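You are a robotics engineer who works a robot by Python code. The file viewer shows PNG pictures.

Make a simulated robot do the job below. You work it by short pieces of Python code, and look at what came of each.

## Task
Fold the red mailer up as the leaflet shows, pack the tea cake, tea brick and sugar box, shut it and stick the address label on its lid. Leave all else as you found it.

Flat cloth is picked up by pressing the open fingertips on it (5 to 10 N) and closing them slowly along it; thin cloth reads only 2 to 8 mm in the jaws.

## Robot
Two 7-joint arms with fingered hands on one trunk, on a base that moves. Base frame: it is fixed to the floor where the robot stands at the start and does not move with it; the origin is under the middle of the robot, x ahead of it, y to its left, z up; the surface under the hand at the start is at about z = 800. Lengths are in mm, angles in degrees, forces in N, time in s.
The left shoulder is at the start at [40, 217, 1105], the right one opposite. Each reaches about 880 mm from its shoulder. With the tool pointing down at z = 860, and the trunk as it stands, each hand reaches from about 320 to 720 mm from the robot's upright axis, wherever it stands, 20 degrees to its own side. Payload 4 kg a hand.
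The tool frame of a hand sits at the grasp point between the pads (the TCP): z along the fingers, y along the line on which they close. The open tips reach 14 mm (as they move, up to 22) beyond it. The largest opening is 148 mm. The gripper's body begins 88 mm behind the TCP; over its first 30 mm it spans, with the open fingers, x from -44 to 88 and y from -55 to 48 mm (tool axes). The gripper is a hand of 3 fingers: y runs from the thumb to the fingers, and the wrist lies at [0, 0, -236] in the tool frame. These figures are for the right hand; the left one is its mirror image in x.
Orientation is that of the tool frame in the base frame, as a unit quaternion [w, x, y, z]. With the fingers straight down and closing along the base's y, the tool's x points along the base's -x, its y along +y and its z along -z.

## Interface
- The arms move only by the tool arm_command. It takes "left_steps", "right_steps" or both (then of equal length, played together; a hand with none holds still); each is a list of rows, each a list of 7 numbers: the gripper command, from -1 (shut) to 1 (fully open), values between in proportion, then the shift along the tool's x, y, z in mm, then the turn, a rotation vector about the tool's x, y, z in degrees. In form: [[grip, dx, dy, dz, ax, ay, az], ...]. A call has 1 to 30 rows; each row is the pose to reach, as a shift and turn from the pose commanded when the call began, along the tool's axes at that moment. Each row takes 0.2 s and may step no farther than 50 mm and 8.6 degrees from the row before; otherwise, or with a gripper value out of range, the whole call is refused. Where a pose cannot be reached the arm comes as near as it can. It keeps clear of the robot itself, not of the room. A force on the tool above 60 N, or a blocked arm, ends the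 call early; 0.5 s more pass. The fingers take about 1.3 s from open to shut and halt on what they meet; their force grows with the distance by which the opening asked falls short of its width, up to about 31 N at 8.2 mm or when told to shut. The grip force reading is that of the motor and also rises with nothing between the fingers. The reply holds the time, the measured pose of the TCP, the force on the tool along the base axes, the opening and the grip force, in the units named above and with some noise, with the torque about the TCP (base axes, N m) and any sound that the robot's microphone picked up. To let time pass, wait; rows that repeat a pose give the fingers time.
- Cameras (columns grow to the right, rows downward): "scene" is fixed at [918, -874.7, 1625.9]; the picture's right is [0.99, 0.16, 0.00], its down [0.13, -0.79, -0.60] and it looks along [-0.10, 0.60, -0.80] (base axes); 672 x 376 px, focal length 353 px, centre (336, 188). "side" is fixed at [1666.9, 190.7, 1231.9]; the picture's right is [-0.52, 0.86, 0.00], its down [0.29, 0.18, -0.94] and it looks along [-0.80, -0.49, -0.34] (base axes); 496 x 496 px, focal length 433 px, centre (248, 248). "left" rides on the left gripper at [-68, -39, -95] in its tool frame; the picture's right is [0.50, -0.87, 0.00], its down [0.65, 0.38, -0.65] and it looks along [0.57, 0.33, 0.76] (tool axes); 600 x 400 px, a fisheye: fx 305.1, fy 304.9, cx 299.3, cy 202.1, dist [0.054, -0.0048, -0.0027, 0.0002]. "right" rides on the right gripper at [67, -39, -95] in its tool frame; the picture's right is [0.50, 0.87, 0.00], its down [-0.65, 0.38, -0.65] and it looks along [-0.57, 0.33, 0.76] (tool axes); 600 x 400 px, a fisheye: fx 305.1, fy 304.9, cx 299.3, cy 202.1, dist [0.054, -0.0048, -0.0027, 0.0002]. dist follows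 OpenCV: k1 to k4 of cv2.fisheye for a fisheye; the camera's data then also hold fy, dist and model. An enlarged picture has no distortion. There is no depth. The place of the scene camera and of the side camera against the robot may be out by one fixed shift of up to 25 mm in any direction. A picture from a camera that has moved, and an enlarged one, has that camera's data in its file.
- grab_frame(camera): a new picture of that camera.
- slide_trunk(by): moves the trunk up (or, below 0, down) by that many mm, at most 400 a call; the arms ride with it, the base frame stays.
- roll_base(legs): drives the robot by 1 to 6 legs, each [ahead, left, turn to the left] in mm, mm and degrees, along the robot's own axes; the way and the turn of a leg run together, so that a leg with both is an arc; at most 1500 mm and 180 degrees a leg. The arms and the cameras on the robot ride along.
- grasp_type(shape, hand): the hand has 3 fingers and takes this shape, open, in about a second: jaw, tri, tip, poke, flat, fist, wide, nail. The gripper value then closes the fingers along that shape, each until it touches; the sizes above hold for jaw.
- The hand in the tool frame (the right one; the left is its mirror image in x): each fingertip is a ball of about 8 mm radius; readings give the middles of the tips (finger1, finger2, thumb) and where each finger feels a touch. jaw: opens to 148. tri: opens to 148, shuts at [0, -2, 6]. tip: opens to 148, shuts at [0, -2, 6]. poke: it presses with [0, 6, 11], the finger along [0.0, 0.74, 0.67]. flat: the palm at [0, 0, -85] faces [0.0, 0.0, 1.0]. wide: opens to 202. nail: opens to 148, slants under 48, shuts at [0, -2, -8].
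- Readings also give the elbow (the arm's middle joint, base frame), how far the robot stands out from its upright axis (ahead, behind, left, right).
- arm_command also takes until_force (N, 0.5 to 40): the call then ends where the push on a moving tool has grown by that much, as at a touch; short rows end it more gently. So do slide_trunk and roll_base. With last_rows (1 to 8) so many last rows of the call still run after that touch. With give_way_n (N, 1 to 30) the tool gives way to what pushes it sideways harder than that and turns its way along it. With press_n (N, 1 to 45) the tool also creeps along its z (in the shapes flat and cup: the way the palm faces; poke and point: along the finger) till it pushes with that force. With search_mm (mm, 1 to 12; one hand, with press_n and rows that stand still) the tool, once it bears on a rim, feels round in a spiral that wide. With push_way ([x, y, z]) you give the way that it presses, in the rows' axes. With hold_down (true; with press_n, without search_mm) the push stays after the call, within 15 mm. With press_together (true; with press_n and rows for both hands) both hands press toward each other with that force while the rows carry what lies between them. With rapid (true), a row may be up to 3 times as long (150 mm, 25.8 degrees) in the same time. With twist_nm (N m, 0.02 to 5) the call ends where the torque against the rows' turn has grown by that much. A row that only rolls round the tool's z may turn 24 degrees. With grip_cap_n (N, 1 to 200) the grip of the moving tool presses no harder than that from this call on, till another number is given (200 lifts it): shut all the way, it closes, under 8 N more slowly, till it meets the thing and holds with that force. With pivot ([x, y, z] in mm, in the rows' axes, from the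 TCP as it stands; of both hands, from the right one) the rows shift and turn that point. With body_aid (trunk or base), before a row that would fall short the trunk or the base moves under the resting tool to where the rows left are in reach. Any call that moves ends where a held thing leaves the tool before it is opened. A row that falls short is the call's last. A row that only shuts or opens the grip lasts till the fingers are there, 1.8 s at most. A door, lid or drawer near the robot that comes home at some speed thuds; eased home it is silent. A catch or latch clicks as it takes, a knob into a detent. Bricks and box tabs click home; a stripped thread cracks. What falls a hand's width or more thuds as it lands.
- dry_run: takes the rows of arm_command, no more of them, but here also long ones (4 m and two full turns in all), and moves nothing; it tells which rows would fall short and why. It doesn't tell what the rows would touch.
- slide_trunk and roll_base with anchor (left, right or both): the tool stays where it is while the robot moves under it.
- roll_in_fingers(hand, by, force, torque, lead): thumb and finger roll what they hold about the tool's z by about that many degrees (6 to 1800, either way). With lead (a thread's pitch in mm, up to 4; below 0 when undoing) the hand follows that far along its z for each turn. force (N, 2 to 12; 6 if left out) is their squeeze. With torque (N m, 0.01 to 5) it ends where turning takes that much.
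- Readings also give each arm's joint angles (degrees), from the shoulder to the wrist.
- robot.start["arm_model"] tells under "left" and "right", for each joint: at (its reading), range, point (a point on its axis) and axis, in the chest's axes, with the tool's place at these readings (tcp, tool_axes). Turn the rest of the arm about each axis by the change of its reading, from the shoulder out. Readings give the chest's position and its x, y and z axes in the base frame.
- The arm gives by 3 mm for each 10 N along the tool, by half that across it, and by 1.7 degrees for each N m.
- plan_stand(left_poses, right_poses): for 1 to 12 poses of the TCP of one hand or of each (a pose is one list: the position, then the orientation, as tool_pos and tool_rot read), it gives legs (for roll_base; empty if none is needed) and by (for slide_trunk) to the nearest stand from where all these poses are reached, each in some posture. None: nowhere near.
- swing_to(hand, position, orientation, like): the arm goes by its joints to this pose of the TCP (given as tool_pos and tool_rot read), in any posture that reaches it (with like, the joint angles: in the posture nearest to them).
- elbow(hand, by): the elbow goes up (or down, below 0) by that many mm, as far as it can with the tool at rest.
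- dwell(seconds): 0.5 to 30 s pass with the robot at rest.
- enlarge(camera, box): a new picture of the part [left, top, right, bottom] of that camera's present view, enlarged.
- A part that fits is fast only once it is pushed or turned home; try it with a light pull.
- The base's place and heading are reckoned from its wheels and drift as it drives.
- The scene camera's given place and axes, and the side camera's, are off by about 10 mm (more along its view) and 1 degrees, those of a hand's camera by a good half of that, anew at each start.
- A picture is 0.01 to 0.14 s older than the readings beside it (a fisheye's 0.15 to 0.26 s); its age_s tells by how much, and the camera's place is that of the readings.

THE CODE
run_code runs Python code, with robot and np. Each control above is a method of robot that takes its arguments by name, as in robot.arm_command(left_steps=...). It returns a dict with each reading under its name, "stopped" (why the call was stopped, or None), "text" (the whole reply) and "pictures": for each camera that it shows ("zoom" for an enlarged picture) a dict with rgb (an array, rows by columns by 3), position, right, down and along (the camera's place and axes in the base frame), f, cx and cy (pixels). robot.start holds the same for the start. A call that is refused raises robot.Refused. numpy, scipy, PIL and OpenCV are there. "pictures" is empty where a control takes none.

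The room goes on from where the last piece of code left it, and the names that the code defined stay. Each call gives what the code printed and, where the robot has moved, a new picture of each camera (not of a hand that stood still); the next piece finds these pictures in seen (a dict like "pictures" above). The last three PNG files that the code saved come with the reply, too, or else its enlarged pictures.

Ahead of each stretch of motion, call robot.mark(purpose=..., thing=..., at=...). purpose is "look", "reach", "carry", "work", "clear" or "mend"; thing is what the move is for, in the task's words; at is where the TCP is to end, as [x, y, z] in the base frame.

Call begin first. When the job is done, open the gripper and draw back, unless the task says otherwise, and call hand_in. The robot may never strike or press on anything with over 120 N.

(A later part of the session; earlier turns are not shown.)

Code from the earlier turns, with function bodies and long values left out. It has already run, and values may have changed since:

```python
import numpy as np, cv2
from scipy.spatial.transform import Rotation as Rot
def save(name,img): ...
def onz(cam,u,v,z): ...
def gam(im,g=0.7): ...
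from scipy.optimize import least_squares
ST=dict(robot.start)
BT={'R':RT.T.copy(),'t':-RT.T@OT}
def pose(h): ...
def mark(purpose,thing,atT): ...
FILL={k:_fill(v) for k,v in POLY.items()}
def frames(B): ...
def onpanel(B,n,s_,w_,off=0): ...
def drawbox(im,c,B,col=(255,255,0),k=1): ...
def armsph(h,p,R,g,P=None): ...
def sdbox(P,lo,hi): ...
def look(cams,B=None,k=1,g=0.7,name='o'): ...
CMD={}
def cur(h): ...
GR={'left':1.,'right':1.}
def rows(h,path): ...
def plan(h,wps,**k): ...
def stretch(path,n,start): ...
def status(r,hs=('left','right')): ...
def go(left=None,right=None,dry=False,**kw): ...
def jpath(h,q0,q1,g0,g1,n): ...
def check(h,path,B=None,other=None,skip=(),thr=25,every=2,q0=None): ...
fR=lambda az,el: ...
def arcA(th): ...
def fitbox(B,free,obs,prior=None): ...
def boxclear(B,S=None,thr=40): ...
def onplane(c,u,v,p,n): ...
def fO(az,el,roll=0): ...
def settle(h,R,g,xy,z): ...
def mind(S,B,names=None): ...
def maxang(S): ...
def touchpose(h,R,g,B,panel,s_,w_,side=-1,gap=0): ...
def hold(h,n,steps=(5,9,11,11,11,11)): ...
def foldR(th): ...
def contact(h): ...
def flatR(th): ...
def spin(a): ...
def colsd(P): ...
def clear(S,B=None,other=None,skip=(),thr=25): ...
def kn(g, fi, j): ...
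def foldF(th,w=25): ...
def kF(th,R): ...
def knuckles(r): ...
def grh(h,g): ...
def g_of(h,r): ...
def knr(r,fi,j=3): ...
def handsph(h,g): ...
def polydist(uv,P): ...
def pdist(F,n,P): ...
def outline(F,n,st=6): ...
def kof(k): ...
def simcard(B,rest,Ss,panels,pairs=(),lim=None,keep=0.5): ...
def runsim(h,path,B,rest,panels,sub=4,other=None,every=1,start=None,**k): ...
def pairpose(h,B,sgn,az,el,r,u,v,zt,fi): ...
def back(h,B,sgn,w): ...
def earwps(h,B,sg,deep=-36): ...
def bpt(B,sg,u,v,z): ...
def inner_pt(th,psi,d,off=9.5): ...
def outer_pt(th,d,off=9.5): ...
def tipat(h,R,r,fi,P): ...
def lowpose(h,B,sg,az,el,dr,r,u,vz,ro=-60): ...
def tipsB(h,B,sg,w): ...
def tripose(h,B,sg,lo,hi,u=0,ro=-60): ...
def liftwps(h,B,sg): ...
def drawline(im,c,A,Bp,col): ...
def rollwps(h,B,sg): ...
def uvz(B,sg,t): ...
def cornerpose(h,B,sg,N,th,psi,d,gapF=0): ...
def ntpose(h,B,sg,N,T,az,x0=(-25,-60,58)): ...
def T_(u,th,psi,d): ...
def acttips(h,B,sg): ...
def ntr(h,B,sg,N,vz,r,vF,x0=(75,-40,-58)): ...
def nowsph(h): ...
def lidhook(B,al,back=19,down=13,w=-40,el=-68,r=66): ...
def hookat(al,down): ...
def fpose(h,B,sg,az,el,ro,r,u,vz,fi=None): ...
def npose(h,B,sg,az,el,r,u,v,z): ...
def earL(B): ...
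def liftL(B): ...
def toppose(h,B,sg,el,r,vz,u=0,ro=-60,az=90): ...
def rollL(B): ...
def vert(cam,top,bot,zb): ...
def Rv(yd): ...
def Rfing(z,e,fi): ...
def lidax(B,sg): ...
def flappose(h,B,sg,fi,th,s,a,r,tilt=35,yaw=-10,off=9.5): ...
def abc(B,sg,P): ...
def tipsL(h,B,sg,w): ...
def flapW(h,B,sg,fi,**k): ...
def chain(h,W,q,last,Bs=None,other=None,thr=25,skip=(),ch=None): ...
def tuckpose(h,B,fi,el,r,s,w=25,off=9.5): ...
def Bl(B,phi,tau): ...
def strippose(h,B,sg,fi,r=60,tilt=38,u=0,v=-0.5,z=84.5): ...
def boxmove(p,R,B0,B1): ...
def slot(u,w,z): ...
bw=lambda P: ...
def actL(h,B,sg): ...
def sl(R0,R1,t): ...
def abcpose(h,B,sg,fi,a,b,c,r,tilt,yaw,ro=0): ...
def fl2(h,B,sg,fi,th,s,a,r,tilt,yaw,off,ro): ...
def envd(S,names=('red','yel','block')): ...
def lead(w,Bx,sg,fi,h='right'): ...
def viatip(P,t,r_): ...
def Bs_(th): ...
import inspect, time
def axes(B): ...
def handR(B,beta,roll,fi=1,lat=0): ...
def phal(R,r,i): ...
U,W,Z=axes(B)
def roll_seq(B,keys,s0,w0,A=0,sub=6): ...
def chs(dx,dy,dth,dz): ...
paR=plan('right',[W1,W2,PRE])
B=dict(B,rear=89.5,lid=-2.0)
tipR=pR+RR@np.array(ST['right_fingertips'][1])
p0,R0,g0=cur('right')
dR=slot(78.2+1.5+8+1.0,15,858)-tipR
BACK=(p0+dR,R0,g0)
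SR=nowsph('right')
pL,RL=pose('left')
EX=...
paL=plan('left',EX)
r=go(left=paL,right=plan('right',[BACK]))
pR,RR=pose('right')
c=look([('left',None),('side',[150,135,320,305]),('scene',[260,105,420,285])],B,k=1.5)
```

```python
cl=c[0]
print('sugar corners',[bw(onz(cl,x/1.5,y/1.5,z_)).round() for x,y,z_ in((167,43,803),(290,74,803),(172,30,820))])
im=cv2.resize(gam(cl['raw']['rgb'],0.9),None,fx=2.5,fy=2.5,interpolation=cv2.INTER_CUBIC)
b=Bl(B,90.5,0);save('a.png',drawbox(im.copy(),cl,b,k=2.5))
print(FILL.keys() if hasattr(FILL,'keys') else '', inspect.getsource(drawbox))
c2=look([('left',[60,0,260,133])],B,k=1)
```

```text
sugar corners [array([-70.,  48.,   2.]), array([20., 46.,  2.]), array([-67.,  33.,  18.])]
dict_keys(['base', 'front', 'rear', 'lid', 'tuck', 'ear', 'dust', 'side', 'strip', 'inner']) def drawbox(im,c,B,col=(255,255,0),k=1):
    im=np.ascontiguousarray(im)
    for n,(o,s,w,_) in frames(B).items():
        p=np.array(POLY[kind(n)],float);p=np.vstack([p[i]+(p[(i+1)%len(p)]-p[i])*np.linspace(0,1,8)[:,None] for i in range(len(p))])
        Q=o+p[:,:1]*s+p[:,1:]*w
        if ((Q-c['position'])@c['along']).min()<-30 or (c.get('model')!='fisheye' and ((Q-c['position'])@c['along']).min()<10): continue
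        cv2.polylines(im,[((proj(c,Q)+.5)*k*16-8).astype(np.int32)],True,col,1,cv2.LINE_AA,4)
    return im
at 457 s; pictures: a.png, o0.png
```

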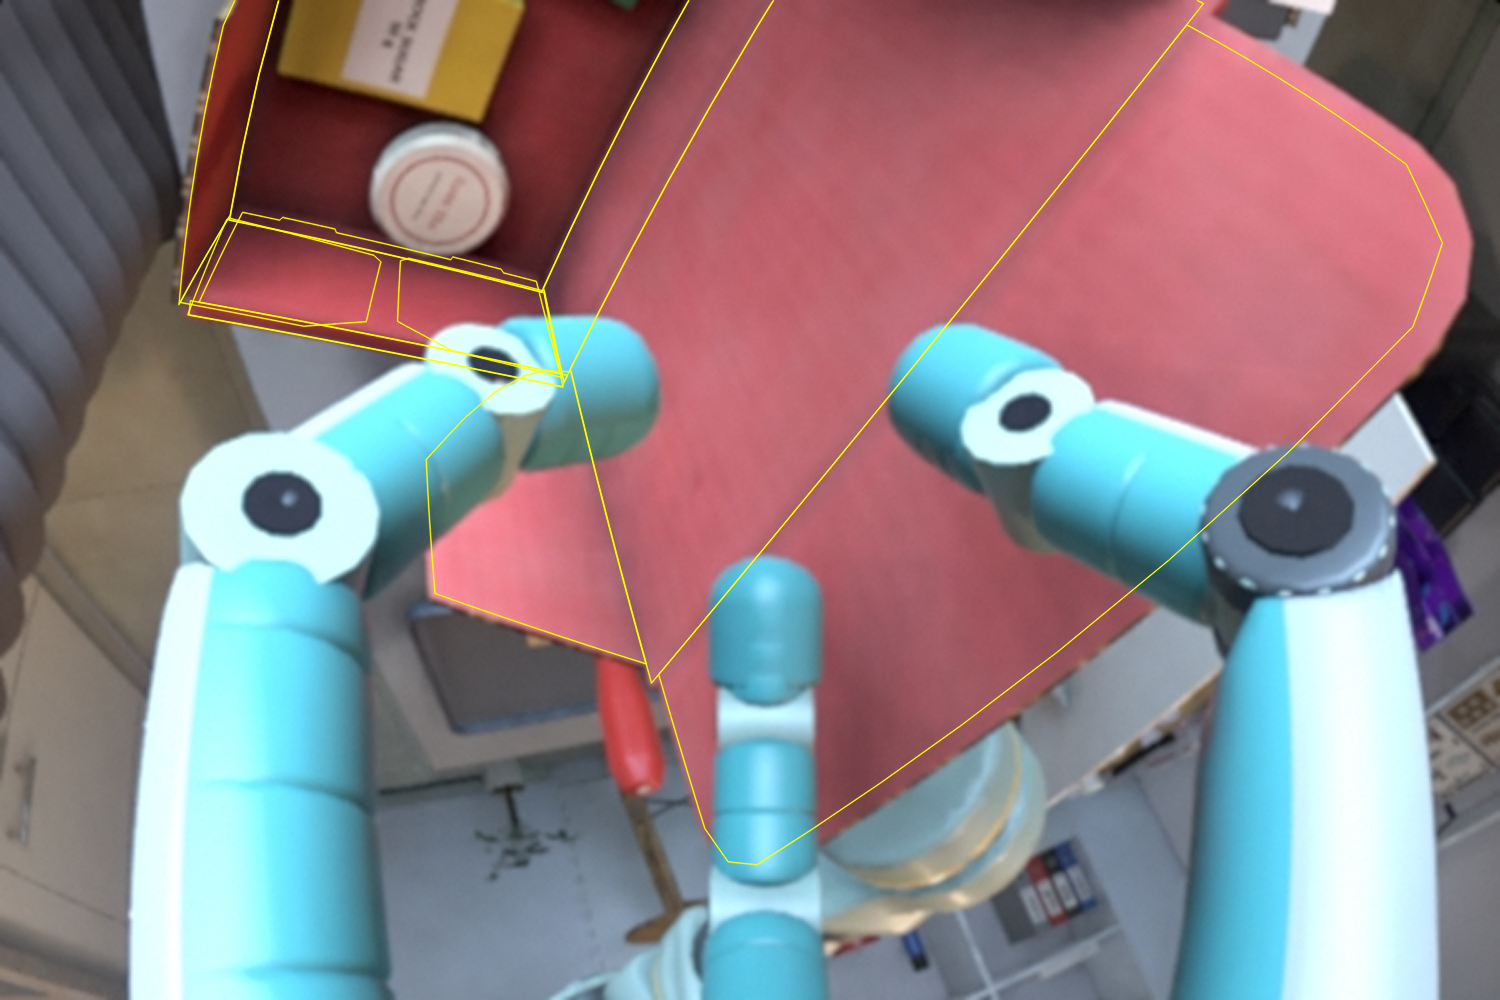

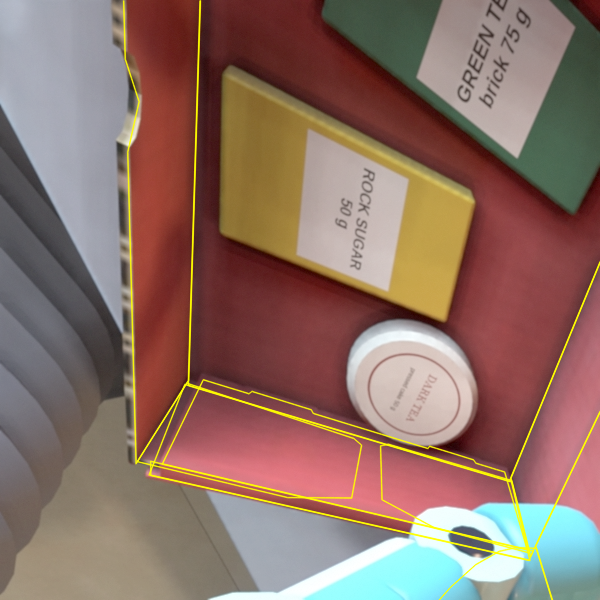

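```python
B=Bl(B,90.7,0);SR=nowsph('right')
keys=[(90.7,0,64,0,0,14.2),(89.7,15,52,0,0,13.8),(88.5,35,44,0,0,12.9),(87,52,40,0,0,12.8),(85,66,40,0,0,13.7),(82,76,42,12,0,26),(78,86,46,28,0,45),(72,94,50,38,0,60),(62,97,54,38,0,60),(50,99,56,38,0,60),(38,103,58,38,0,60),(28,106,58,38,0,60),(23,106,58,38,0,60),(19,105,62,38,0,60)]
SEQ=roll_seq(B,keys,60,8)
P0,R0,_=SEQ[0]['wp'];print(bw(P0),P0)
g26=g_of('left',26)
W=axes(B)[1]
AP=[(slot(48,-6,1110),handR(B,66,0),g26),(P0+U*1+Z*29,R0,g26),(P0+U*2.5+Z*12,R0,g26),(P0+U*2.5,R0,g26)]
paL=plan('left',AP,mm=22);o=check('left',paL,B,SR,thr=22,every=1)
q=o[-1][0];last=paL[-1]
for d in SEQ:
    print(d['k'][:3],'s%.0f w%.0f'%(d['s'],d['w']),end='');q,last=chain('left',[d['wp']],q,last,d['B'],SR,16)
```

```text
[ 81.9  -4.3 289.1] [  92.5  -35.4 1090.6]
0 [  48.  -12. 1082.] [ 110.   17.  -97.  105. -112.   83.   87.] elb [-155.  273. 1317.]  
1 [  54.  -16. 1100.] [ 112.   17.  -96.  103. -111.   83.   85.] elb [-156.  269. 1326.]  tuck/tipT:18
2 [  63.  -21. 1111.] [ 112.   16.  -95.  101. -111.   83.   85.] elb [-155.  264. 1330.]  tuck/tipT:14
3 [  83.  -31. 1117.] [ 112.   14.  -95.   96. -110.   83.   83.] elb [-149.  251. 1330.]  tuck/tipT:13
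4 [  94.  -36. 1119.] [ 112.   12.  -95.   94. -111.   82.   82.] elb [-145.  244. 1328.]  tuck/tip2:10
5 [  95.  -36. 1098.] [ 110.   12.  -96.   95. -113.   81.   84.] elb [-141.  245. 1316.]  tuck/tip1:8
6 [  95.  -36. 1091.] [ 109.   12.  -96.   95. -113.   80.   84.] elb [-140.  246. 1311.]  tuck/f1:7
[90.7  0.  64. ] s60 w8  [  93.  -35. 1091.] [ 109.   13.  -96.   96. -113.   80.   85.] elb [-140.  248. 1312.] e0 tuck/tipT:0
[89.7 15.  52. ] s59 w8  [  74.  -28. 1089.] [ 107.   20.  -96.  112. -129.   74.  102.] elb [-157.  289. 1298.] e0 tuck/tipT:0
[88.5 35.  44. ] s58 w8  [  53.  -20. 1080.] [ 105.   24.  -98.  124. -144.   73.  114.] elb [-169.  316. 1279.] e0 tuck/tip2:0
[87. 52. 40.] s55 w8  [  37.  -13. 1067.] [ 102.   27.  -99.  130. -155.   75.  119.] elb [-175.  330. 1262.] e0 tuck/tip1:0
[85. 66. 40.] s53 w8  [  26.   -7. 1053.] [ 101.   28. -101.  133. -159.   76.  121.] elb [-178.  336. 1254.] e0 tuck/tipT:0
[82. 76. 42.] s52 w9  [  19.    8. 1040.] [ 103.   30. -105.  134. -157.   72.  111.] elb [-188.  344. 1264.] e0 tuck/tip1:0
[78. 86. 46.] s50 w9  [  22.   29. 1031.] [ 108.   31. -111.  131. -149.   64.   95.] elb [-199.  349. 1288.] e0 tuck/tip1:0
[72. 94. 50.] s47 w8  [  24.   45. 1022.] [ 112.   31. -116.  128. -142.   58.   83.] elb [-205.  348. 1306.] e0 tuck/tip1:0
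[62. 97. 54.] s45 w8  [   7.   52. 1003.] [ 112.   31. -118.  130. -139.   59.   82.] elb [-205.  349. 1304.] e0 tuck/tip1:0 lid/tipT:12
[50. 99. 56.] s42 w8  [-11.  60. 977.] [ 110.   32. -120.  132. -143.   60.   83.] elb [-205.  354. 1290.] e0 tuck/tip1:0 lid/tipT:11
[ 38. 103.  58.] s40 w8  [-22.  65. 947.] [ 106.   32. -122.  132. -147.   61.   84.] elb [-200.  355. 1272.] e0 tuck/tip1:0 lid/tipT:10
[ 28. 106.  58.] s38 w8  [-28.  67. 922.] [ 103.   32. -123.  132. -152.   62.   86.] elb [-197.  358. 1251.] e0 tuck/tip1:0 lid/tipT:7
[ 23. 106.  58.] s37 w8  [-30.  68. 909.] [ 101.   32. -124.  132. -155.   62.   87.] elb [-196.  359. 1239.] e0 tuck/tip1:0 lid/tipT:4 front/tip2:15
[ 19. 105.  62.] s36 w8  [-31.  69. 899.] [ 102.   30. -125.  130. -149.   60.   85.] elb [-187.  349. 1245.] e0 lid/tipT:0 tuck/tip1:0 front/tip1:8
at 457 s; pictures: none, as the robot has not moved
```

```python
mark('reach','tuck flap of the mailer',AP[-1][0])
r=go(left=paL)
p,R=pose('left');print([bw(p+R@np.array(t)).round(1) for t in ST['left_fingertips']])
c=look([('left',None),('side',[170,120,300,250])],B,k=2)
```

```text
t=459.1 stopped: None [] {}
  left p [  95.7  -35.5 1089.6] z [ 41. -17. -90.] F [ 0.  -0.1  0. ] M [0.02, 0.03, -0.02] w 35.0 gf 0.0 q [ 110.   13.  -97.   96. -113.   79.   85.] elb [-144.  247. 1319.]
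[array([ 64.4,  -5.9, 272. ]), array([ 98.9,  16.3, 288.9]), array([ 98.8, -28. , 288.3])]
at 460 s; pictures: scene, left, side, o0.png, o1.png
```

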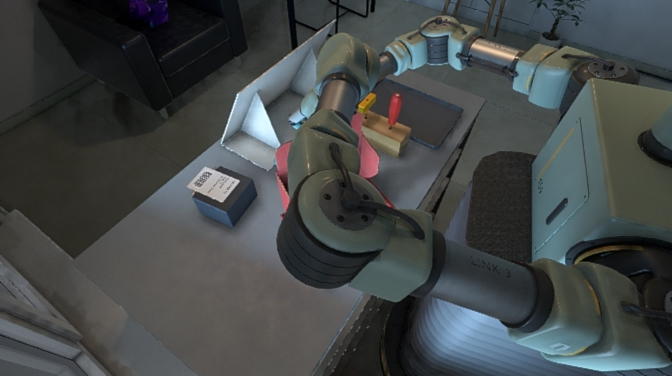

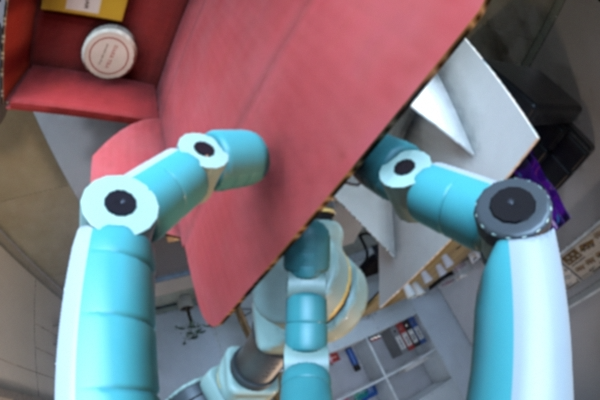

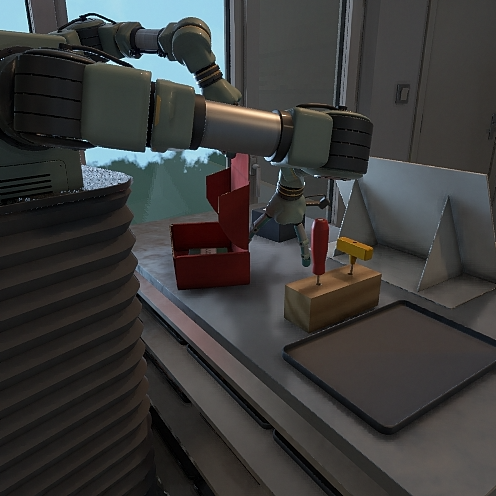

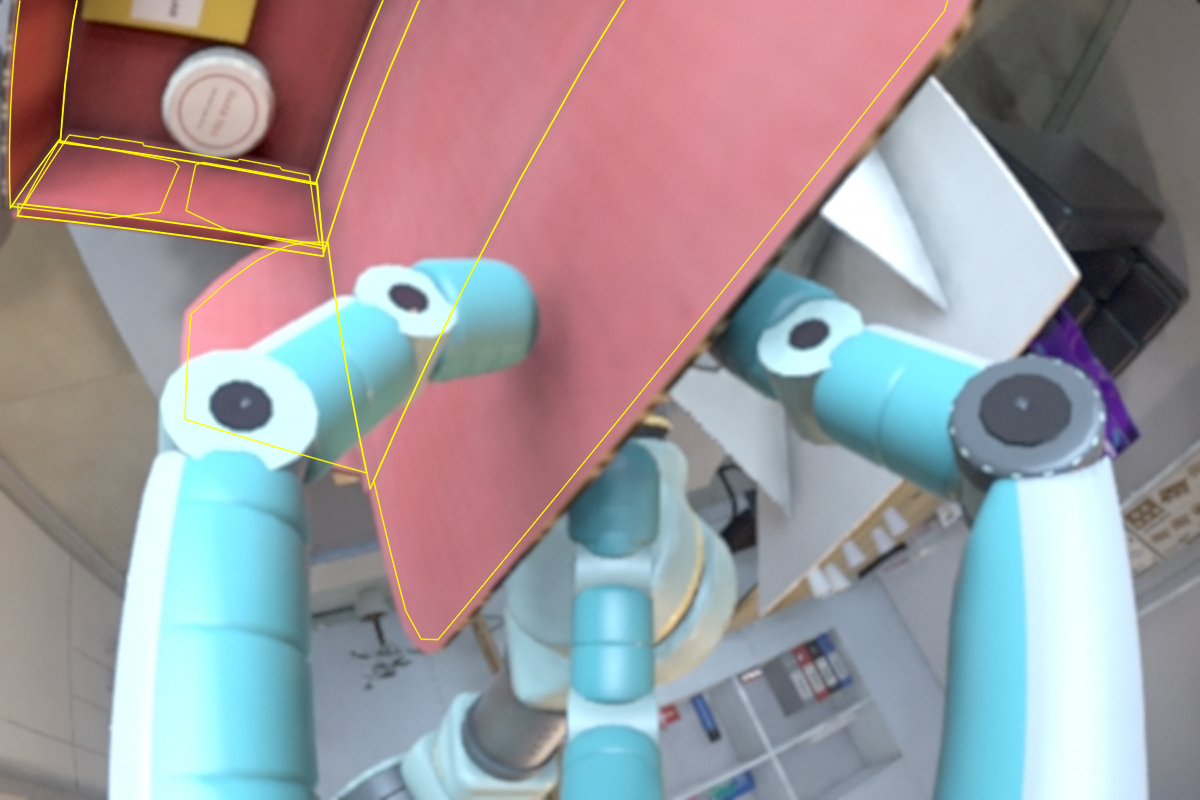

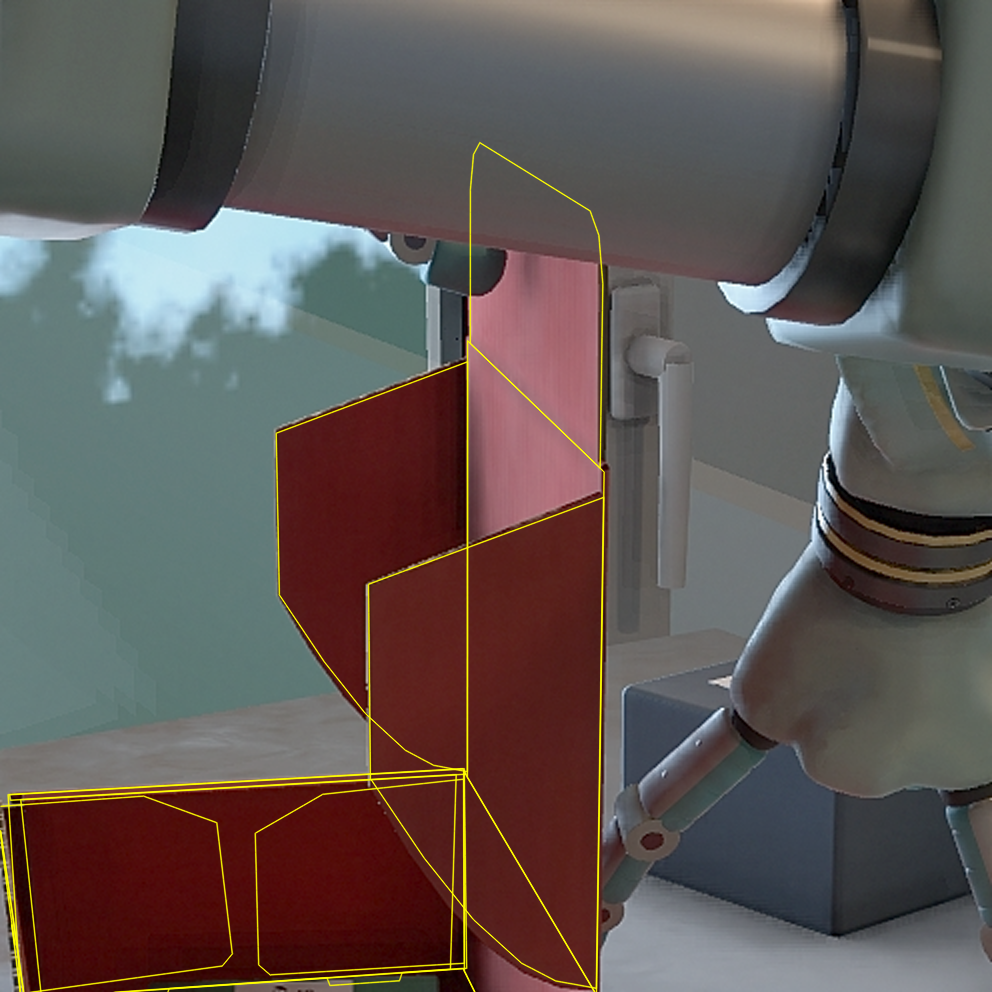

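```python
mark('work','tuck flap of the mailer',P0)
r=go(left=[(P0+U*0.5,R0,g_of('left',17)),(P0+U*0.5,R0,-1)],grip_cap_n=14)
p,R=pose('left');print([bw(p+R@np.array(t)).round(1) for t in ST['left_fingertips']],ST['left_fingertips'],ST['right_touch'],ST['right_wrist_force'])
c=look([('left',None)],B,k=2)
```

```text
t=462.2 stopped: None [] {'left_touch': [[-8.7, 6.4, 8.5], None, [-2.6, -9.1, -2.8]]}
  left p [  94.8  -32.8 1090.6] z [ 40. -17. -90.] F [ 0.4  0.2 -0.9] M [0.01, 0.06, -0.04] w 1.6 gf 12.3 q [ 110.   13.  -97.   97. -113.   79.   85.] elb [-146.  251. 1317.]
[array([ 71.6,  -7.4, 275.5]), array([ 89.5,  -1.5, 285.5]), array([ 89.4, -13.6, 284.4])] [[-13.9, 8.4, 7.2], [6.7, 3.2, 6.1], [0.2, -7.0, 7.0]] [None, [-21.6, 11.2, 8.7], None] [-0.4, 0.5, 0.4]
at 462 s; pictures: scene, left, side, o0.png
```

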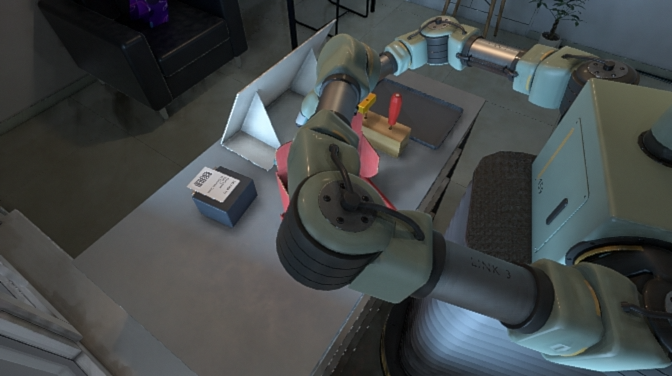

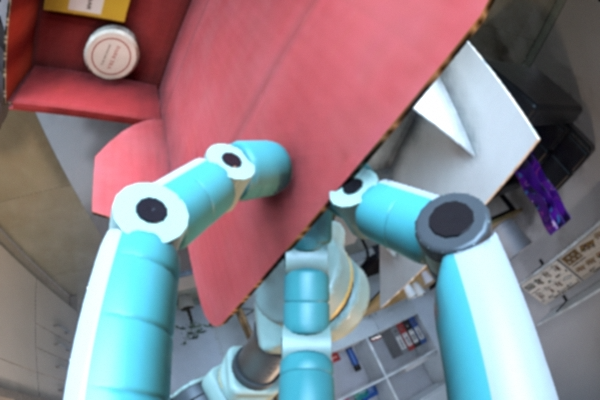

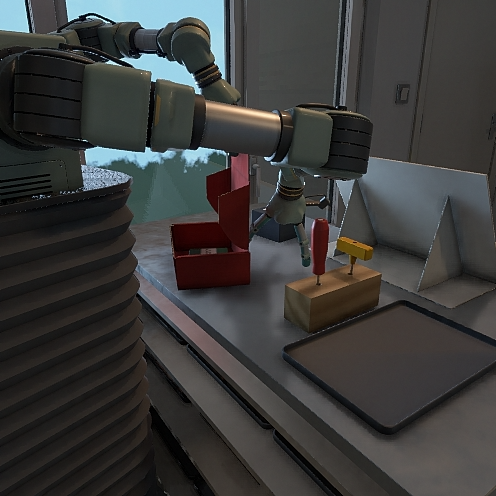

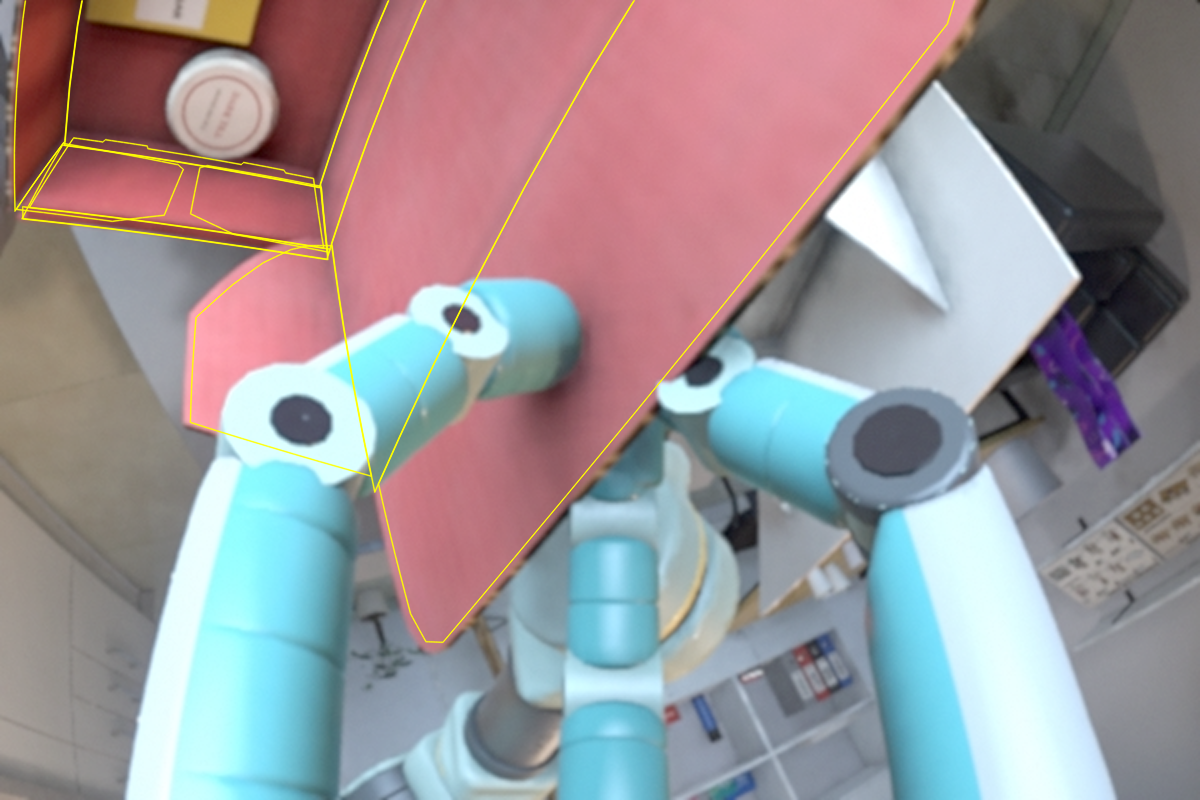

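```python
keys=[(90.7,0,64,0,0,7.5),(90.3,8,57,0,0,7.5),(89.7,16,51,0,0,7.5),(89.2,25,47,0,0,7.5),(88.5,35,44,0,0,7.5),(87.8,44,42,0,0,7.5),(87,52,40,0,0,7.5),(86,60,40,0,0,7.5),(85,66,40,0,0,7.5)]
SEQ=roll_seq(B,keys,58.3,-1.5)
pc,Rc,_=cur('left');OFF=pc-SEQ[0]['wp'][0];print(OFF,bw(SEQ[0]['wp'][0]),bw(pose('left')[0]))
wps=[(d['wp'][0]+OFF,d['wp'][1],-1) for d in SEQ[1:6]]
paL=plan('left',wps,mm=9,deg=4);print(len(paL))
mark('work','tuck flap of the mailer',wps[-1][0])
r=go(left=paL,until_force=14)
def tipsuvz(h):
    p,R=pose(h);return [bw(p+R@np.array(t)).round(1) for t in ST[h+'_fingertips']]
print(tipsuvz('left'),ST['left_fingertips'],BT['R']@np.array(ST['right_wrist_force']))
c=look([('left',None),('side',[170,120,300,250])],SEQ[5]['B'],k=1.5)
```

```text
[-3.7 -2.4  0.2] [ 84.9  -8.  288.9] [ 83.   -7.7 289.1]
9
t=465.5 stopped: None [] {'left_touch': [[-6.6, 4.5, 7.3], [14.1, 15.6, -13.1], [-4.7, -15.0, -12.9]], 'right_touch': [None, [-82.2, 47.8, 2.9], None]}
  left p [  45.6  -14.3 1080.2] z [ 69. -30. -66.] F [-2.6  2.2 10.1] M [0.23, 0.15, -0.06] w 4.0 gf 14.0 q [ 104.   26.  -98.  128. -149.   74.  116.] elb [-178.  326. 1276.]
[array([ 25.8,  -5.5, 266.1]), array([ 36.1,  -0.3, 277.1]), array([ 35.6, -11.4, 277.5])] [[-10.9, 6.2, 4.8], [4.7, 3.1, 5.2], [-0.9, -6.4, 4.5]] [ 3.6 -0.5  0.2]
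at 465 s; pictures: scene, right, left, side, o0.png, o1.png
```

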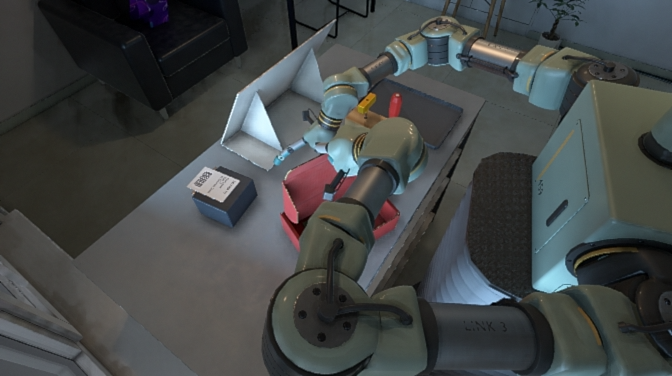

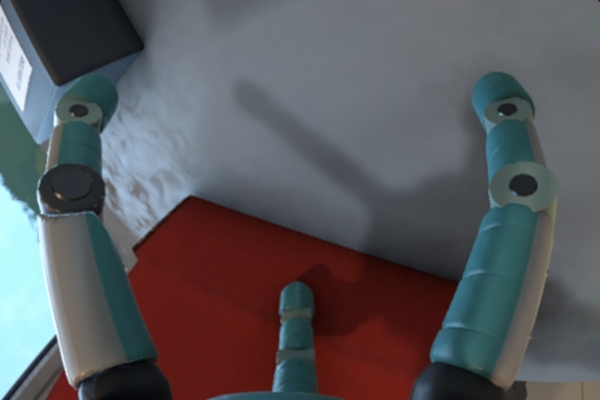

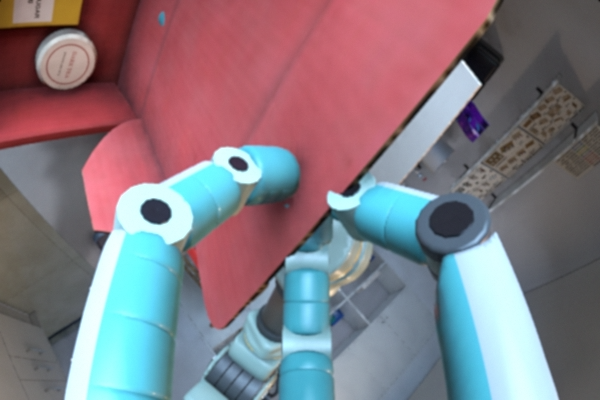

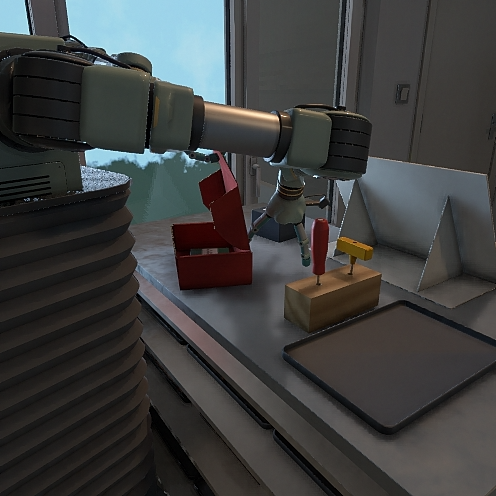

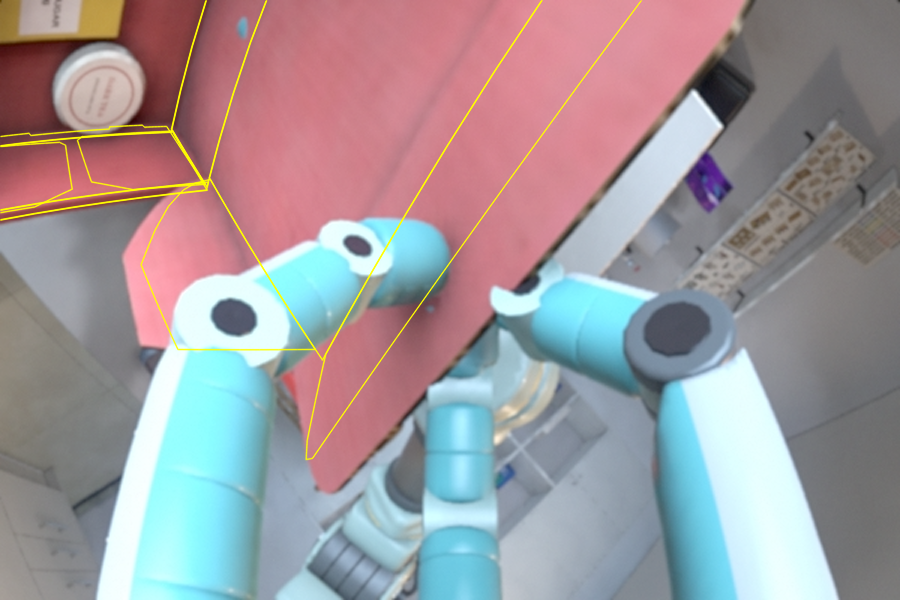

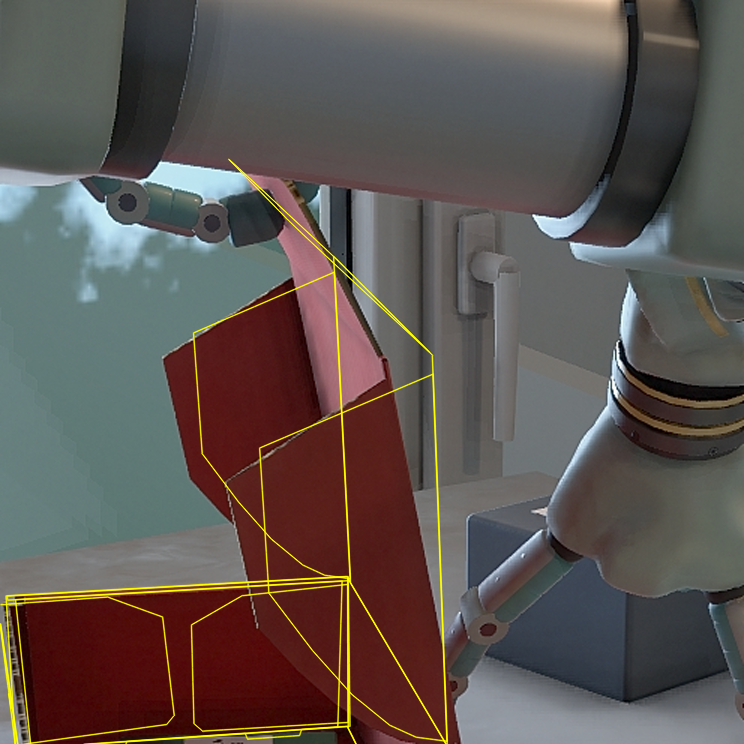

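```python
def shiftB(B,du,dw=0,dyaw=0):
    U,W,Z=axes(B);d=U*du+W*dw;return dict(B,x=B['x']+d[0],y=B['y']+d[1],yaw=B['yaw']+dyaw)
B1=Bl(shiftB(B,5),79.5,18)
c=look([('right',None),('side',[150,135,320,305]),('left',None)],B1,k=2)
```

```text
at 465 s; pictures: o0.png, o1.png, o2.png
```

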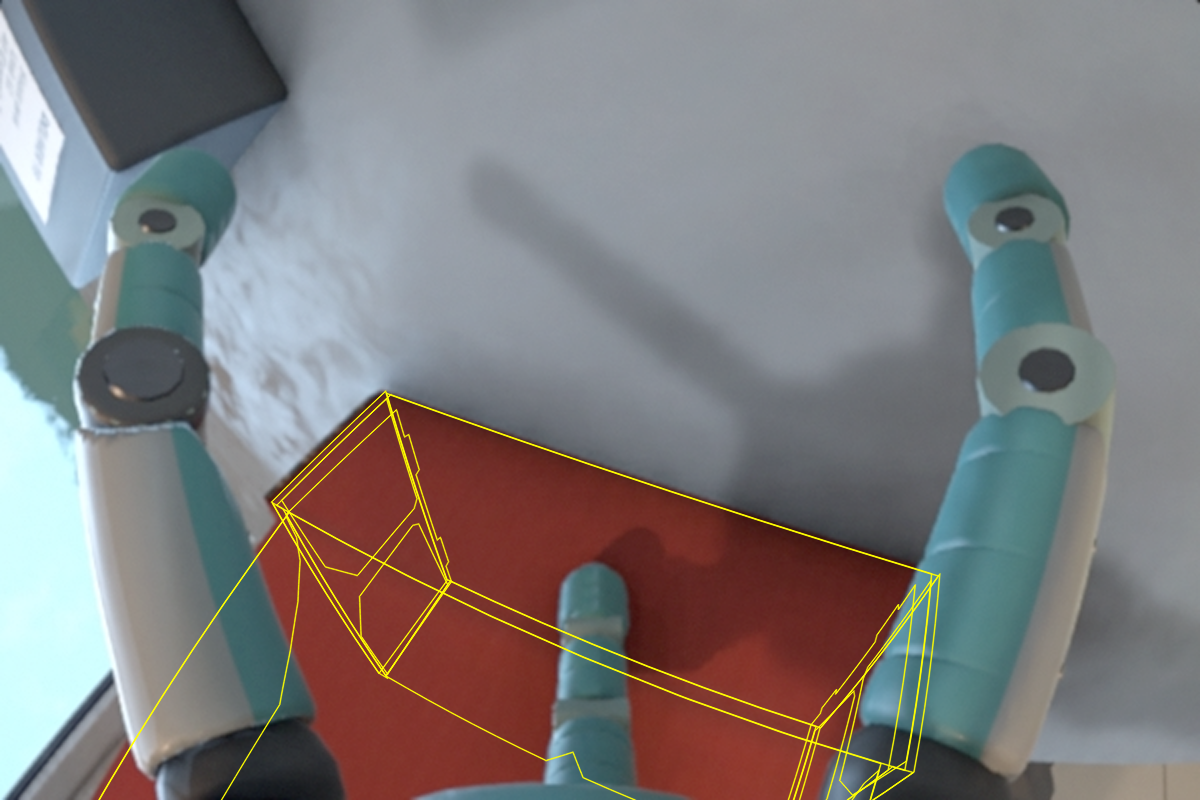

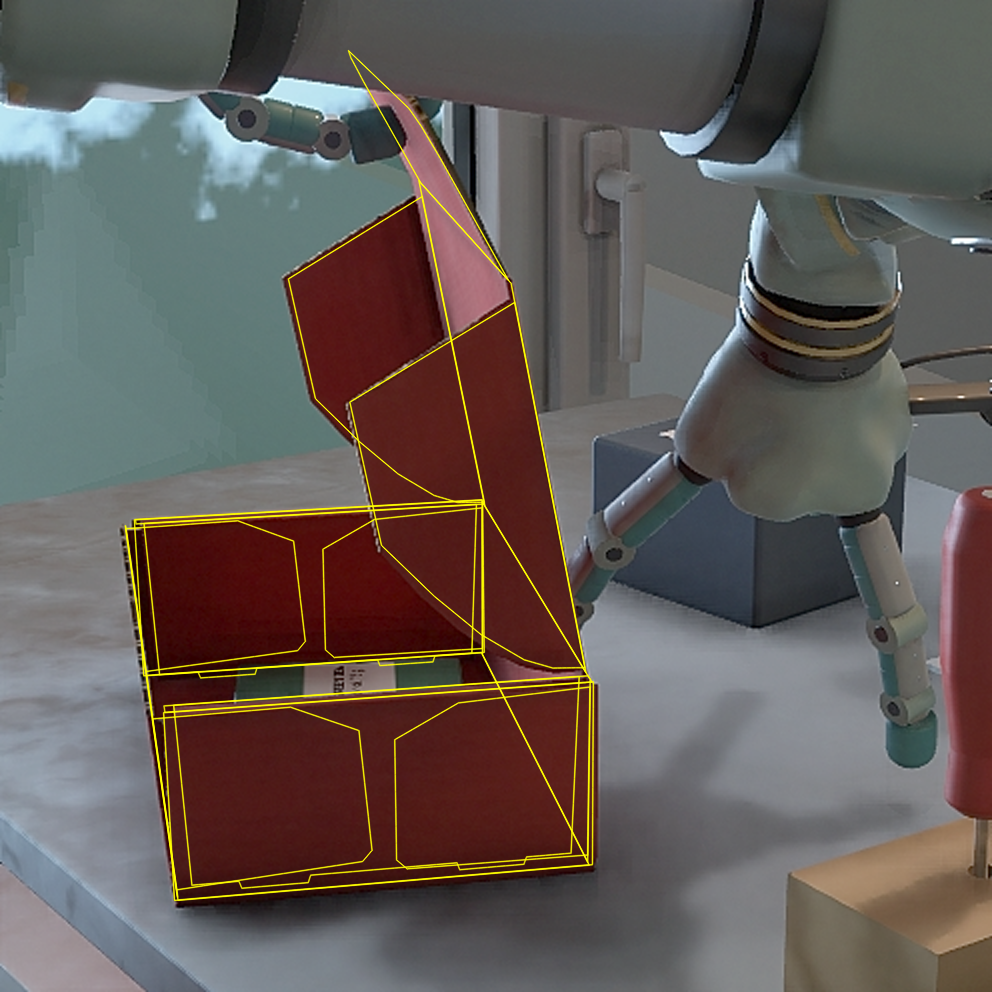

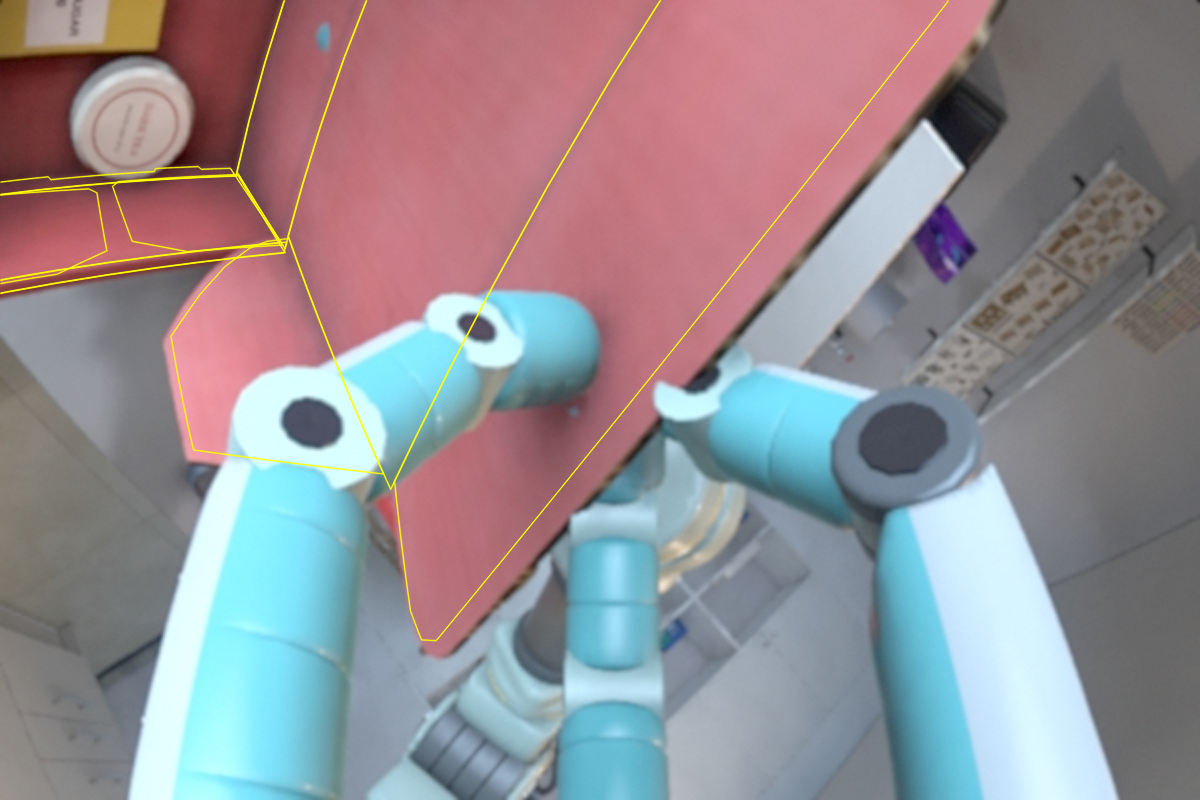

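```python
B=Bl(shiftB(B,5),79.5,17);U,W,Z=axes(B)
def roll_seq(B,keys,s0,w0,A=0,sub=6,off=8.0):
    K=np.array(keys,float);out=[];s,w=s0,w0;prev=None
    for j in range(len(K)):
        for t in (np.arange(1,sub+1)/sub if j else [1.]):
            k=K[j] if j==0 else K[j-1]+(K[j]-K[j-1])*t
            b=Bl(B,k[0],k[1]);R=handR(B,k[2],k[3],1,k[4]);o,ss,ww,nn=frames(b)['tuck'];Ft=np.column_stack([ss,ww,nn])
            rel=Ft.T@phal(R,k[5],A)
            if prev is not None:
                v=np.cross(Rot.from_matrix(rel@prev.T).as_rotvec(),[0,0,-(off-1.5)]);s+=v[0];w+=v[1]
            prev=rel
        P=onpanel(b,'tuck',s,w,-off);out.append(dict(wp=tipat('left',R,k[5],A,P),B=b,s=s,w=w,k=k))
    return out
def tipA(i=1):
    p,R=pose('left');return p+R@np.array(ST['left_fingertips'][i])
def inpanel(B,n,P):
    o,s,w,nn=frames(B)[n];d=P-o;return np.array([d@s,d@w,-d@nn]).round(1)
def moments(B):
    p,R=pose('left');F=-(BT['R']@np.array(ST['left_wrist_force']));M=-(BT['R']@np.array(ST['left_wrist_torque']))*1000;U,W,Z=axes(B);Fr=frames(B)
    o,s,w,nn=Fr['tuck']
    return 'Mtuck %.0f Mhinge %.0f  N %.1f T(to crease) %.1f Tw %.1f'%((np.cross(p-o,F)+M)@W,(np.cross(p-Fr['lid'][0],F)+M)@W,F@nn,-F@s,F@w)
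print([inpanel(B,'tuck',tipA(i)) for i in range(3)],moments(B),bw(cur('left')[0]),bw(pose('left')[0]))
keys=[(79.5,17,42,0,0,7),(80,38,41,0,0,7),(80.5,48,40,0,0,7),(81,58,40,0,0,7),(81.5,68,40,0,0,7)]
SEQ=roll_seq(B,keys,56,-0.5)
for d in SEQ:print(bw(d['wp'][0]).round(1),round(d['s'],1))
```

```text
[array([51. , -5.5, -7.7]), array([56. , -0.3,  6.5]), array([ 56.6, -11.4,   6.2])] Mtuck 311 Mhinge 110  N 1.8 T(to crease) 10.4 Tw 1.0 [ 25.6  -4.3 273.1] [ 25.5  -5.4 278.7]
[ 25.6  -6.6 279.2] 56
[ 11.   -6.6 267.9] 53.8
[  6.7  -6.6 261.2] 52.8
[  3.7  -6.6 253.9] 51.7
[  2.1  -6.6 246.1] 50.7
at 465 s; pictures: none, as the robot has not moved
```

```python
wps=[(d['wp'][0]+W*1.5,d['wp'][1],-1) for d in SEQ[1:]]
paL=plan('left',wps,mm=6,deg=4);print(len(paL))
mark('work','tuck flap of the mailer',wps[-1][0])
r=go(left=paL,until_force=9)
def solveA(B,s,off=7.5,i=1):
    P=tipA(i);f=lambda x:inpanelx(Bl(B,x[0],x[1]),'tuck',P)[[0,2]]-[s,off]
    x=least_squares(f,[180-B['rear']-B['lid'],max(B['tuck'],30)]).x;return x
def inpanelx(B,n,P):
    o,s,w,nn=frames(B)[n];d=P-o;return np.array([d@s,d@w,-d@nn])
x=solveA(SEQ[-1]['B'],SEQ[-1]['s']);B1=Bl(B,*x);print(x,moments(B1),[inpanel(B1,'tuck',tipA(i)) for i in range(3)],ST['left_fingertips'],BT['R']@np.array(ST['right_wrist_force']))
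c=look([('left',None),('side',[150,135,320,305])],B1,k=2)
```

```text
8
t=467.6 stopped: None [] {'left_touch': [[-5.2, 2.8, 3.3], None, None], 'right_touch': [None, [-81.7, 47.9, 3.5], None]}
  left p [  23.9   -4.6 1053.7] z [ 72. -31. -62.] F [-2.9  1.  12.9] M [-0.04, -0.18, 0.0] w 3.7 gf 13.6 q [ 100.   29. -100.  135. -162.   77.  121.] elb [-180.  340. 1252.]
[79.3 54.2] Mtuck 365 Mhinge 276  N 10.4 T(to crease) 8.2 Tw -0.2 [array([55.2, -5.2, -7.1]), array([50.7, -1.2,  7.5]), array([ 50.3, -12.3,   7.8])] [[-9.3, 6.0, 3.6], [5.9, 1.9, 4.6], [0.7, -7.9, 4.8]] [ 3.7 -1.3 -0.1]
at 468 s; pictures: scene, left, side, o0.png, o1.png
```

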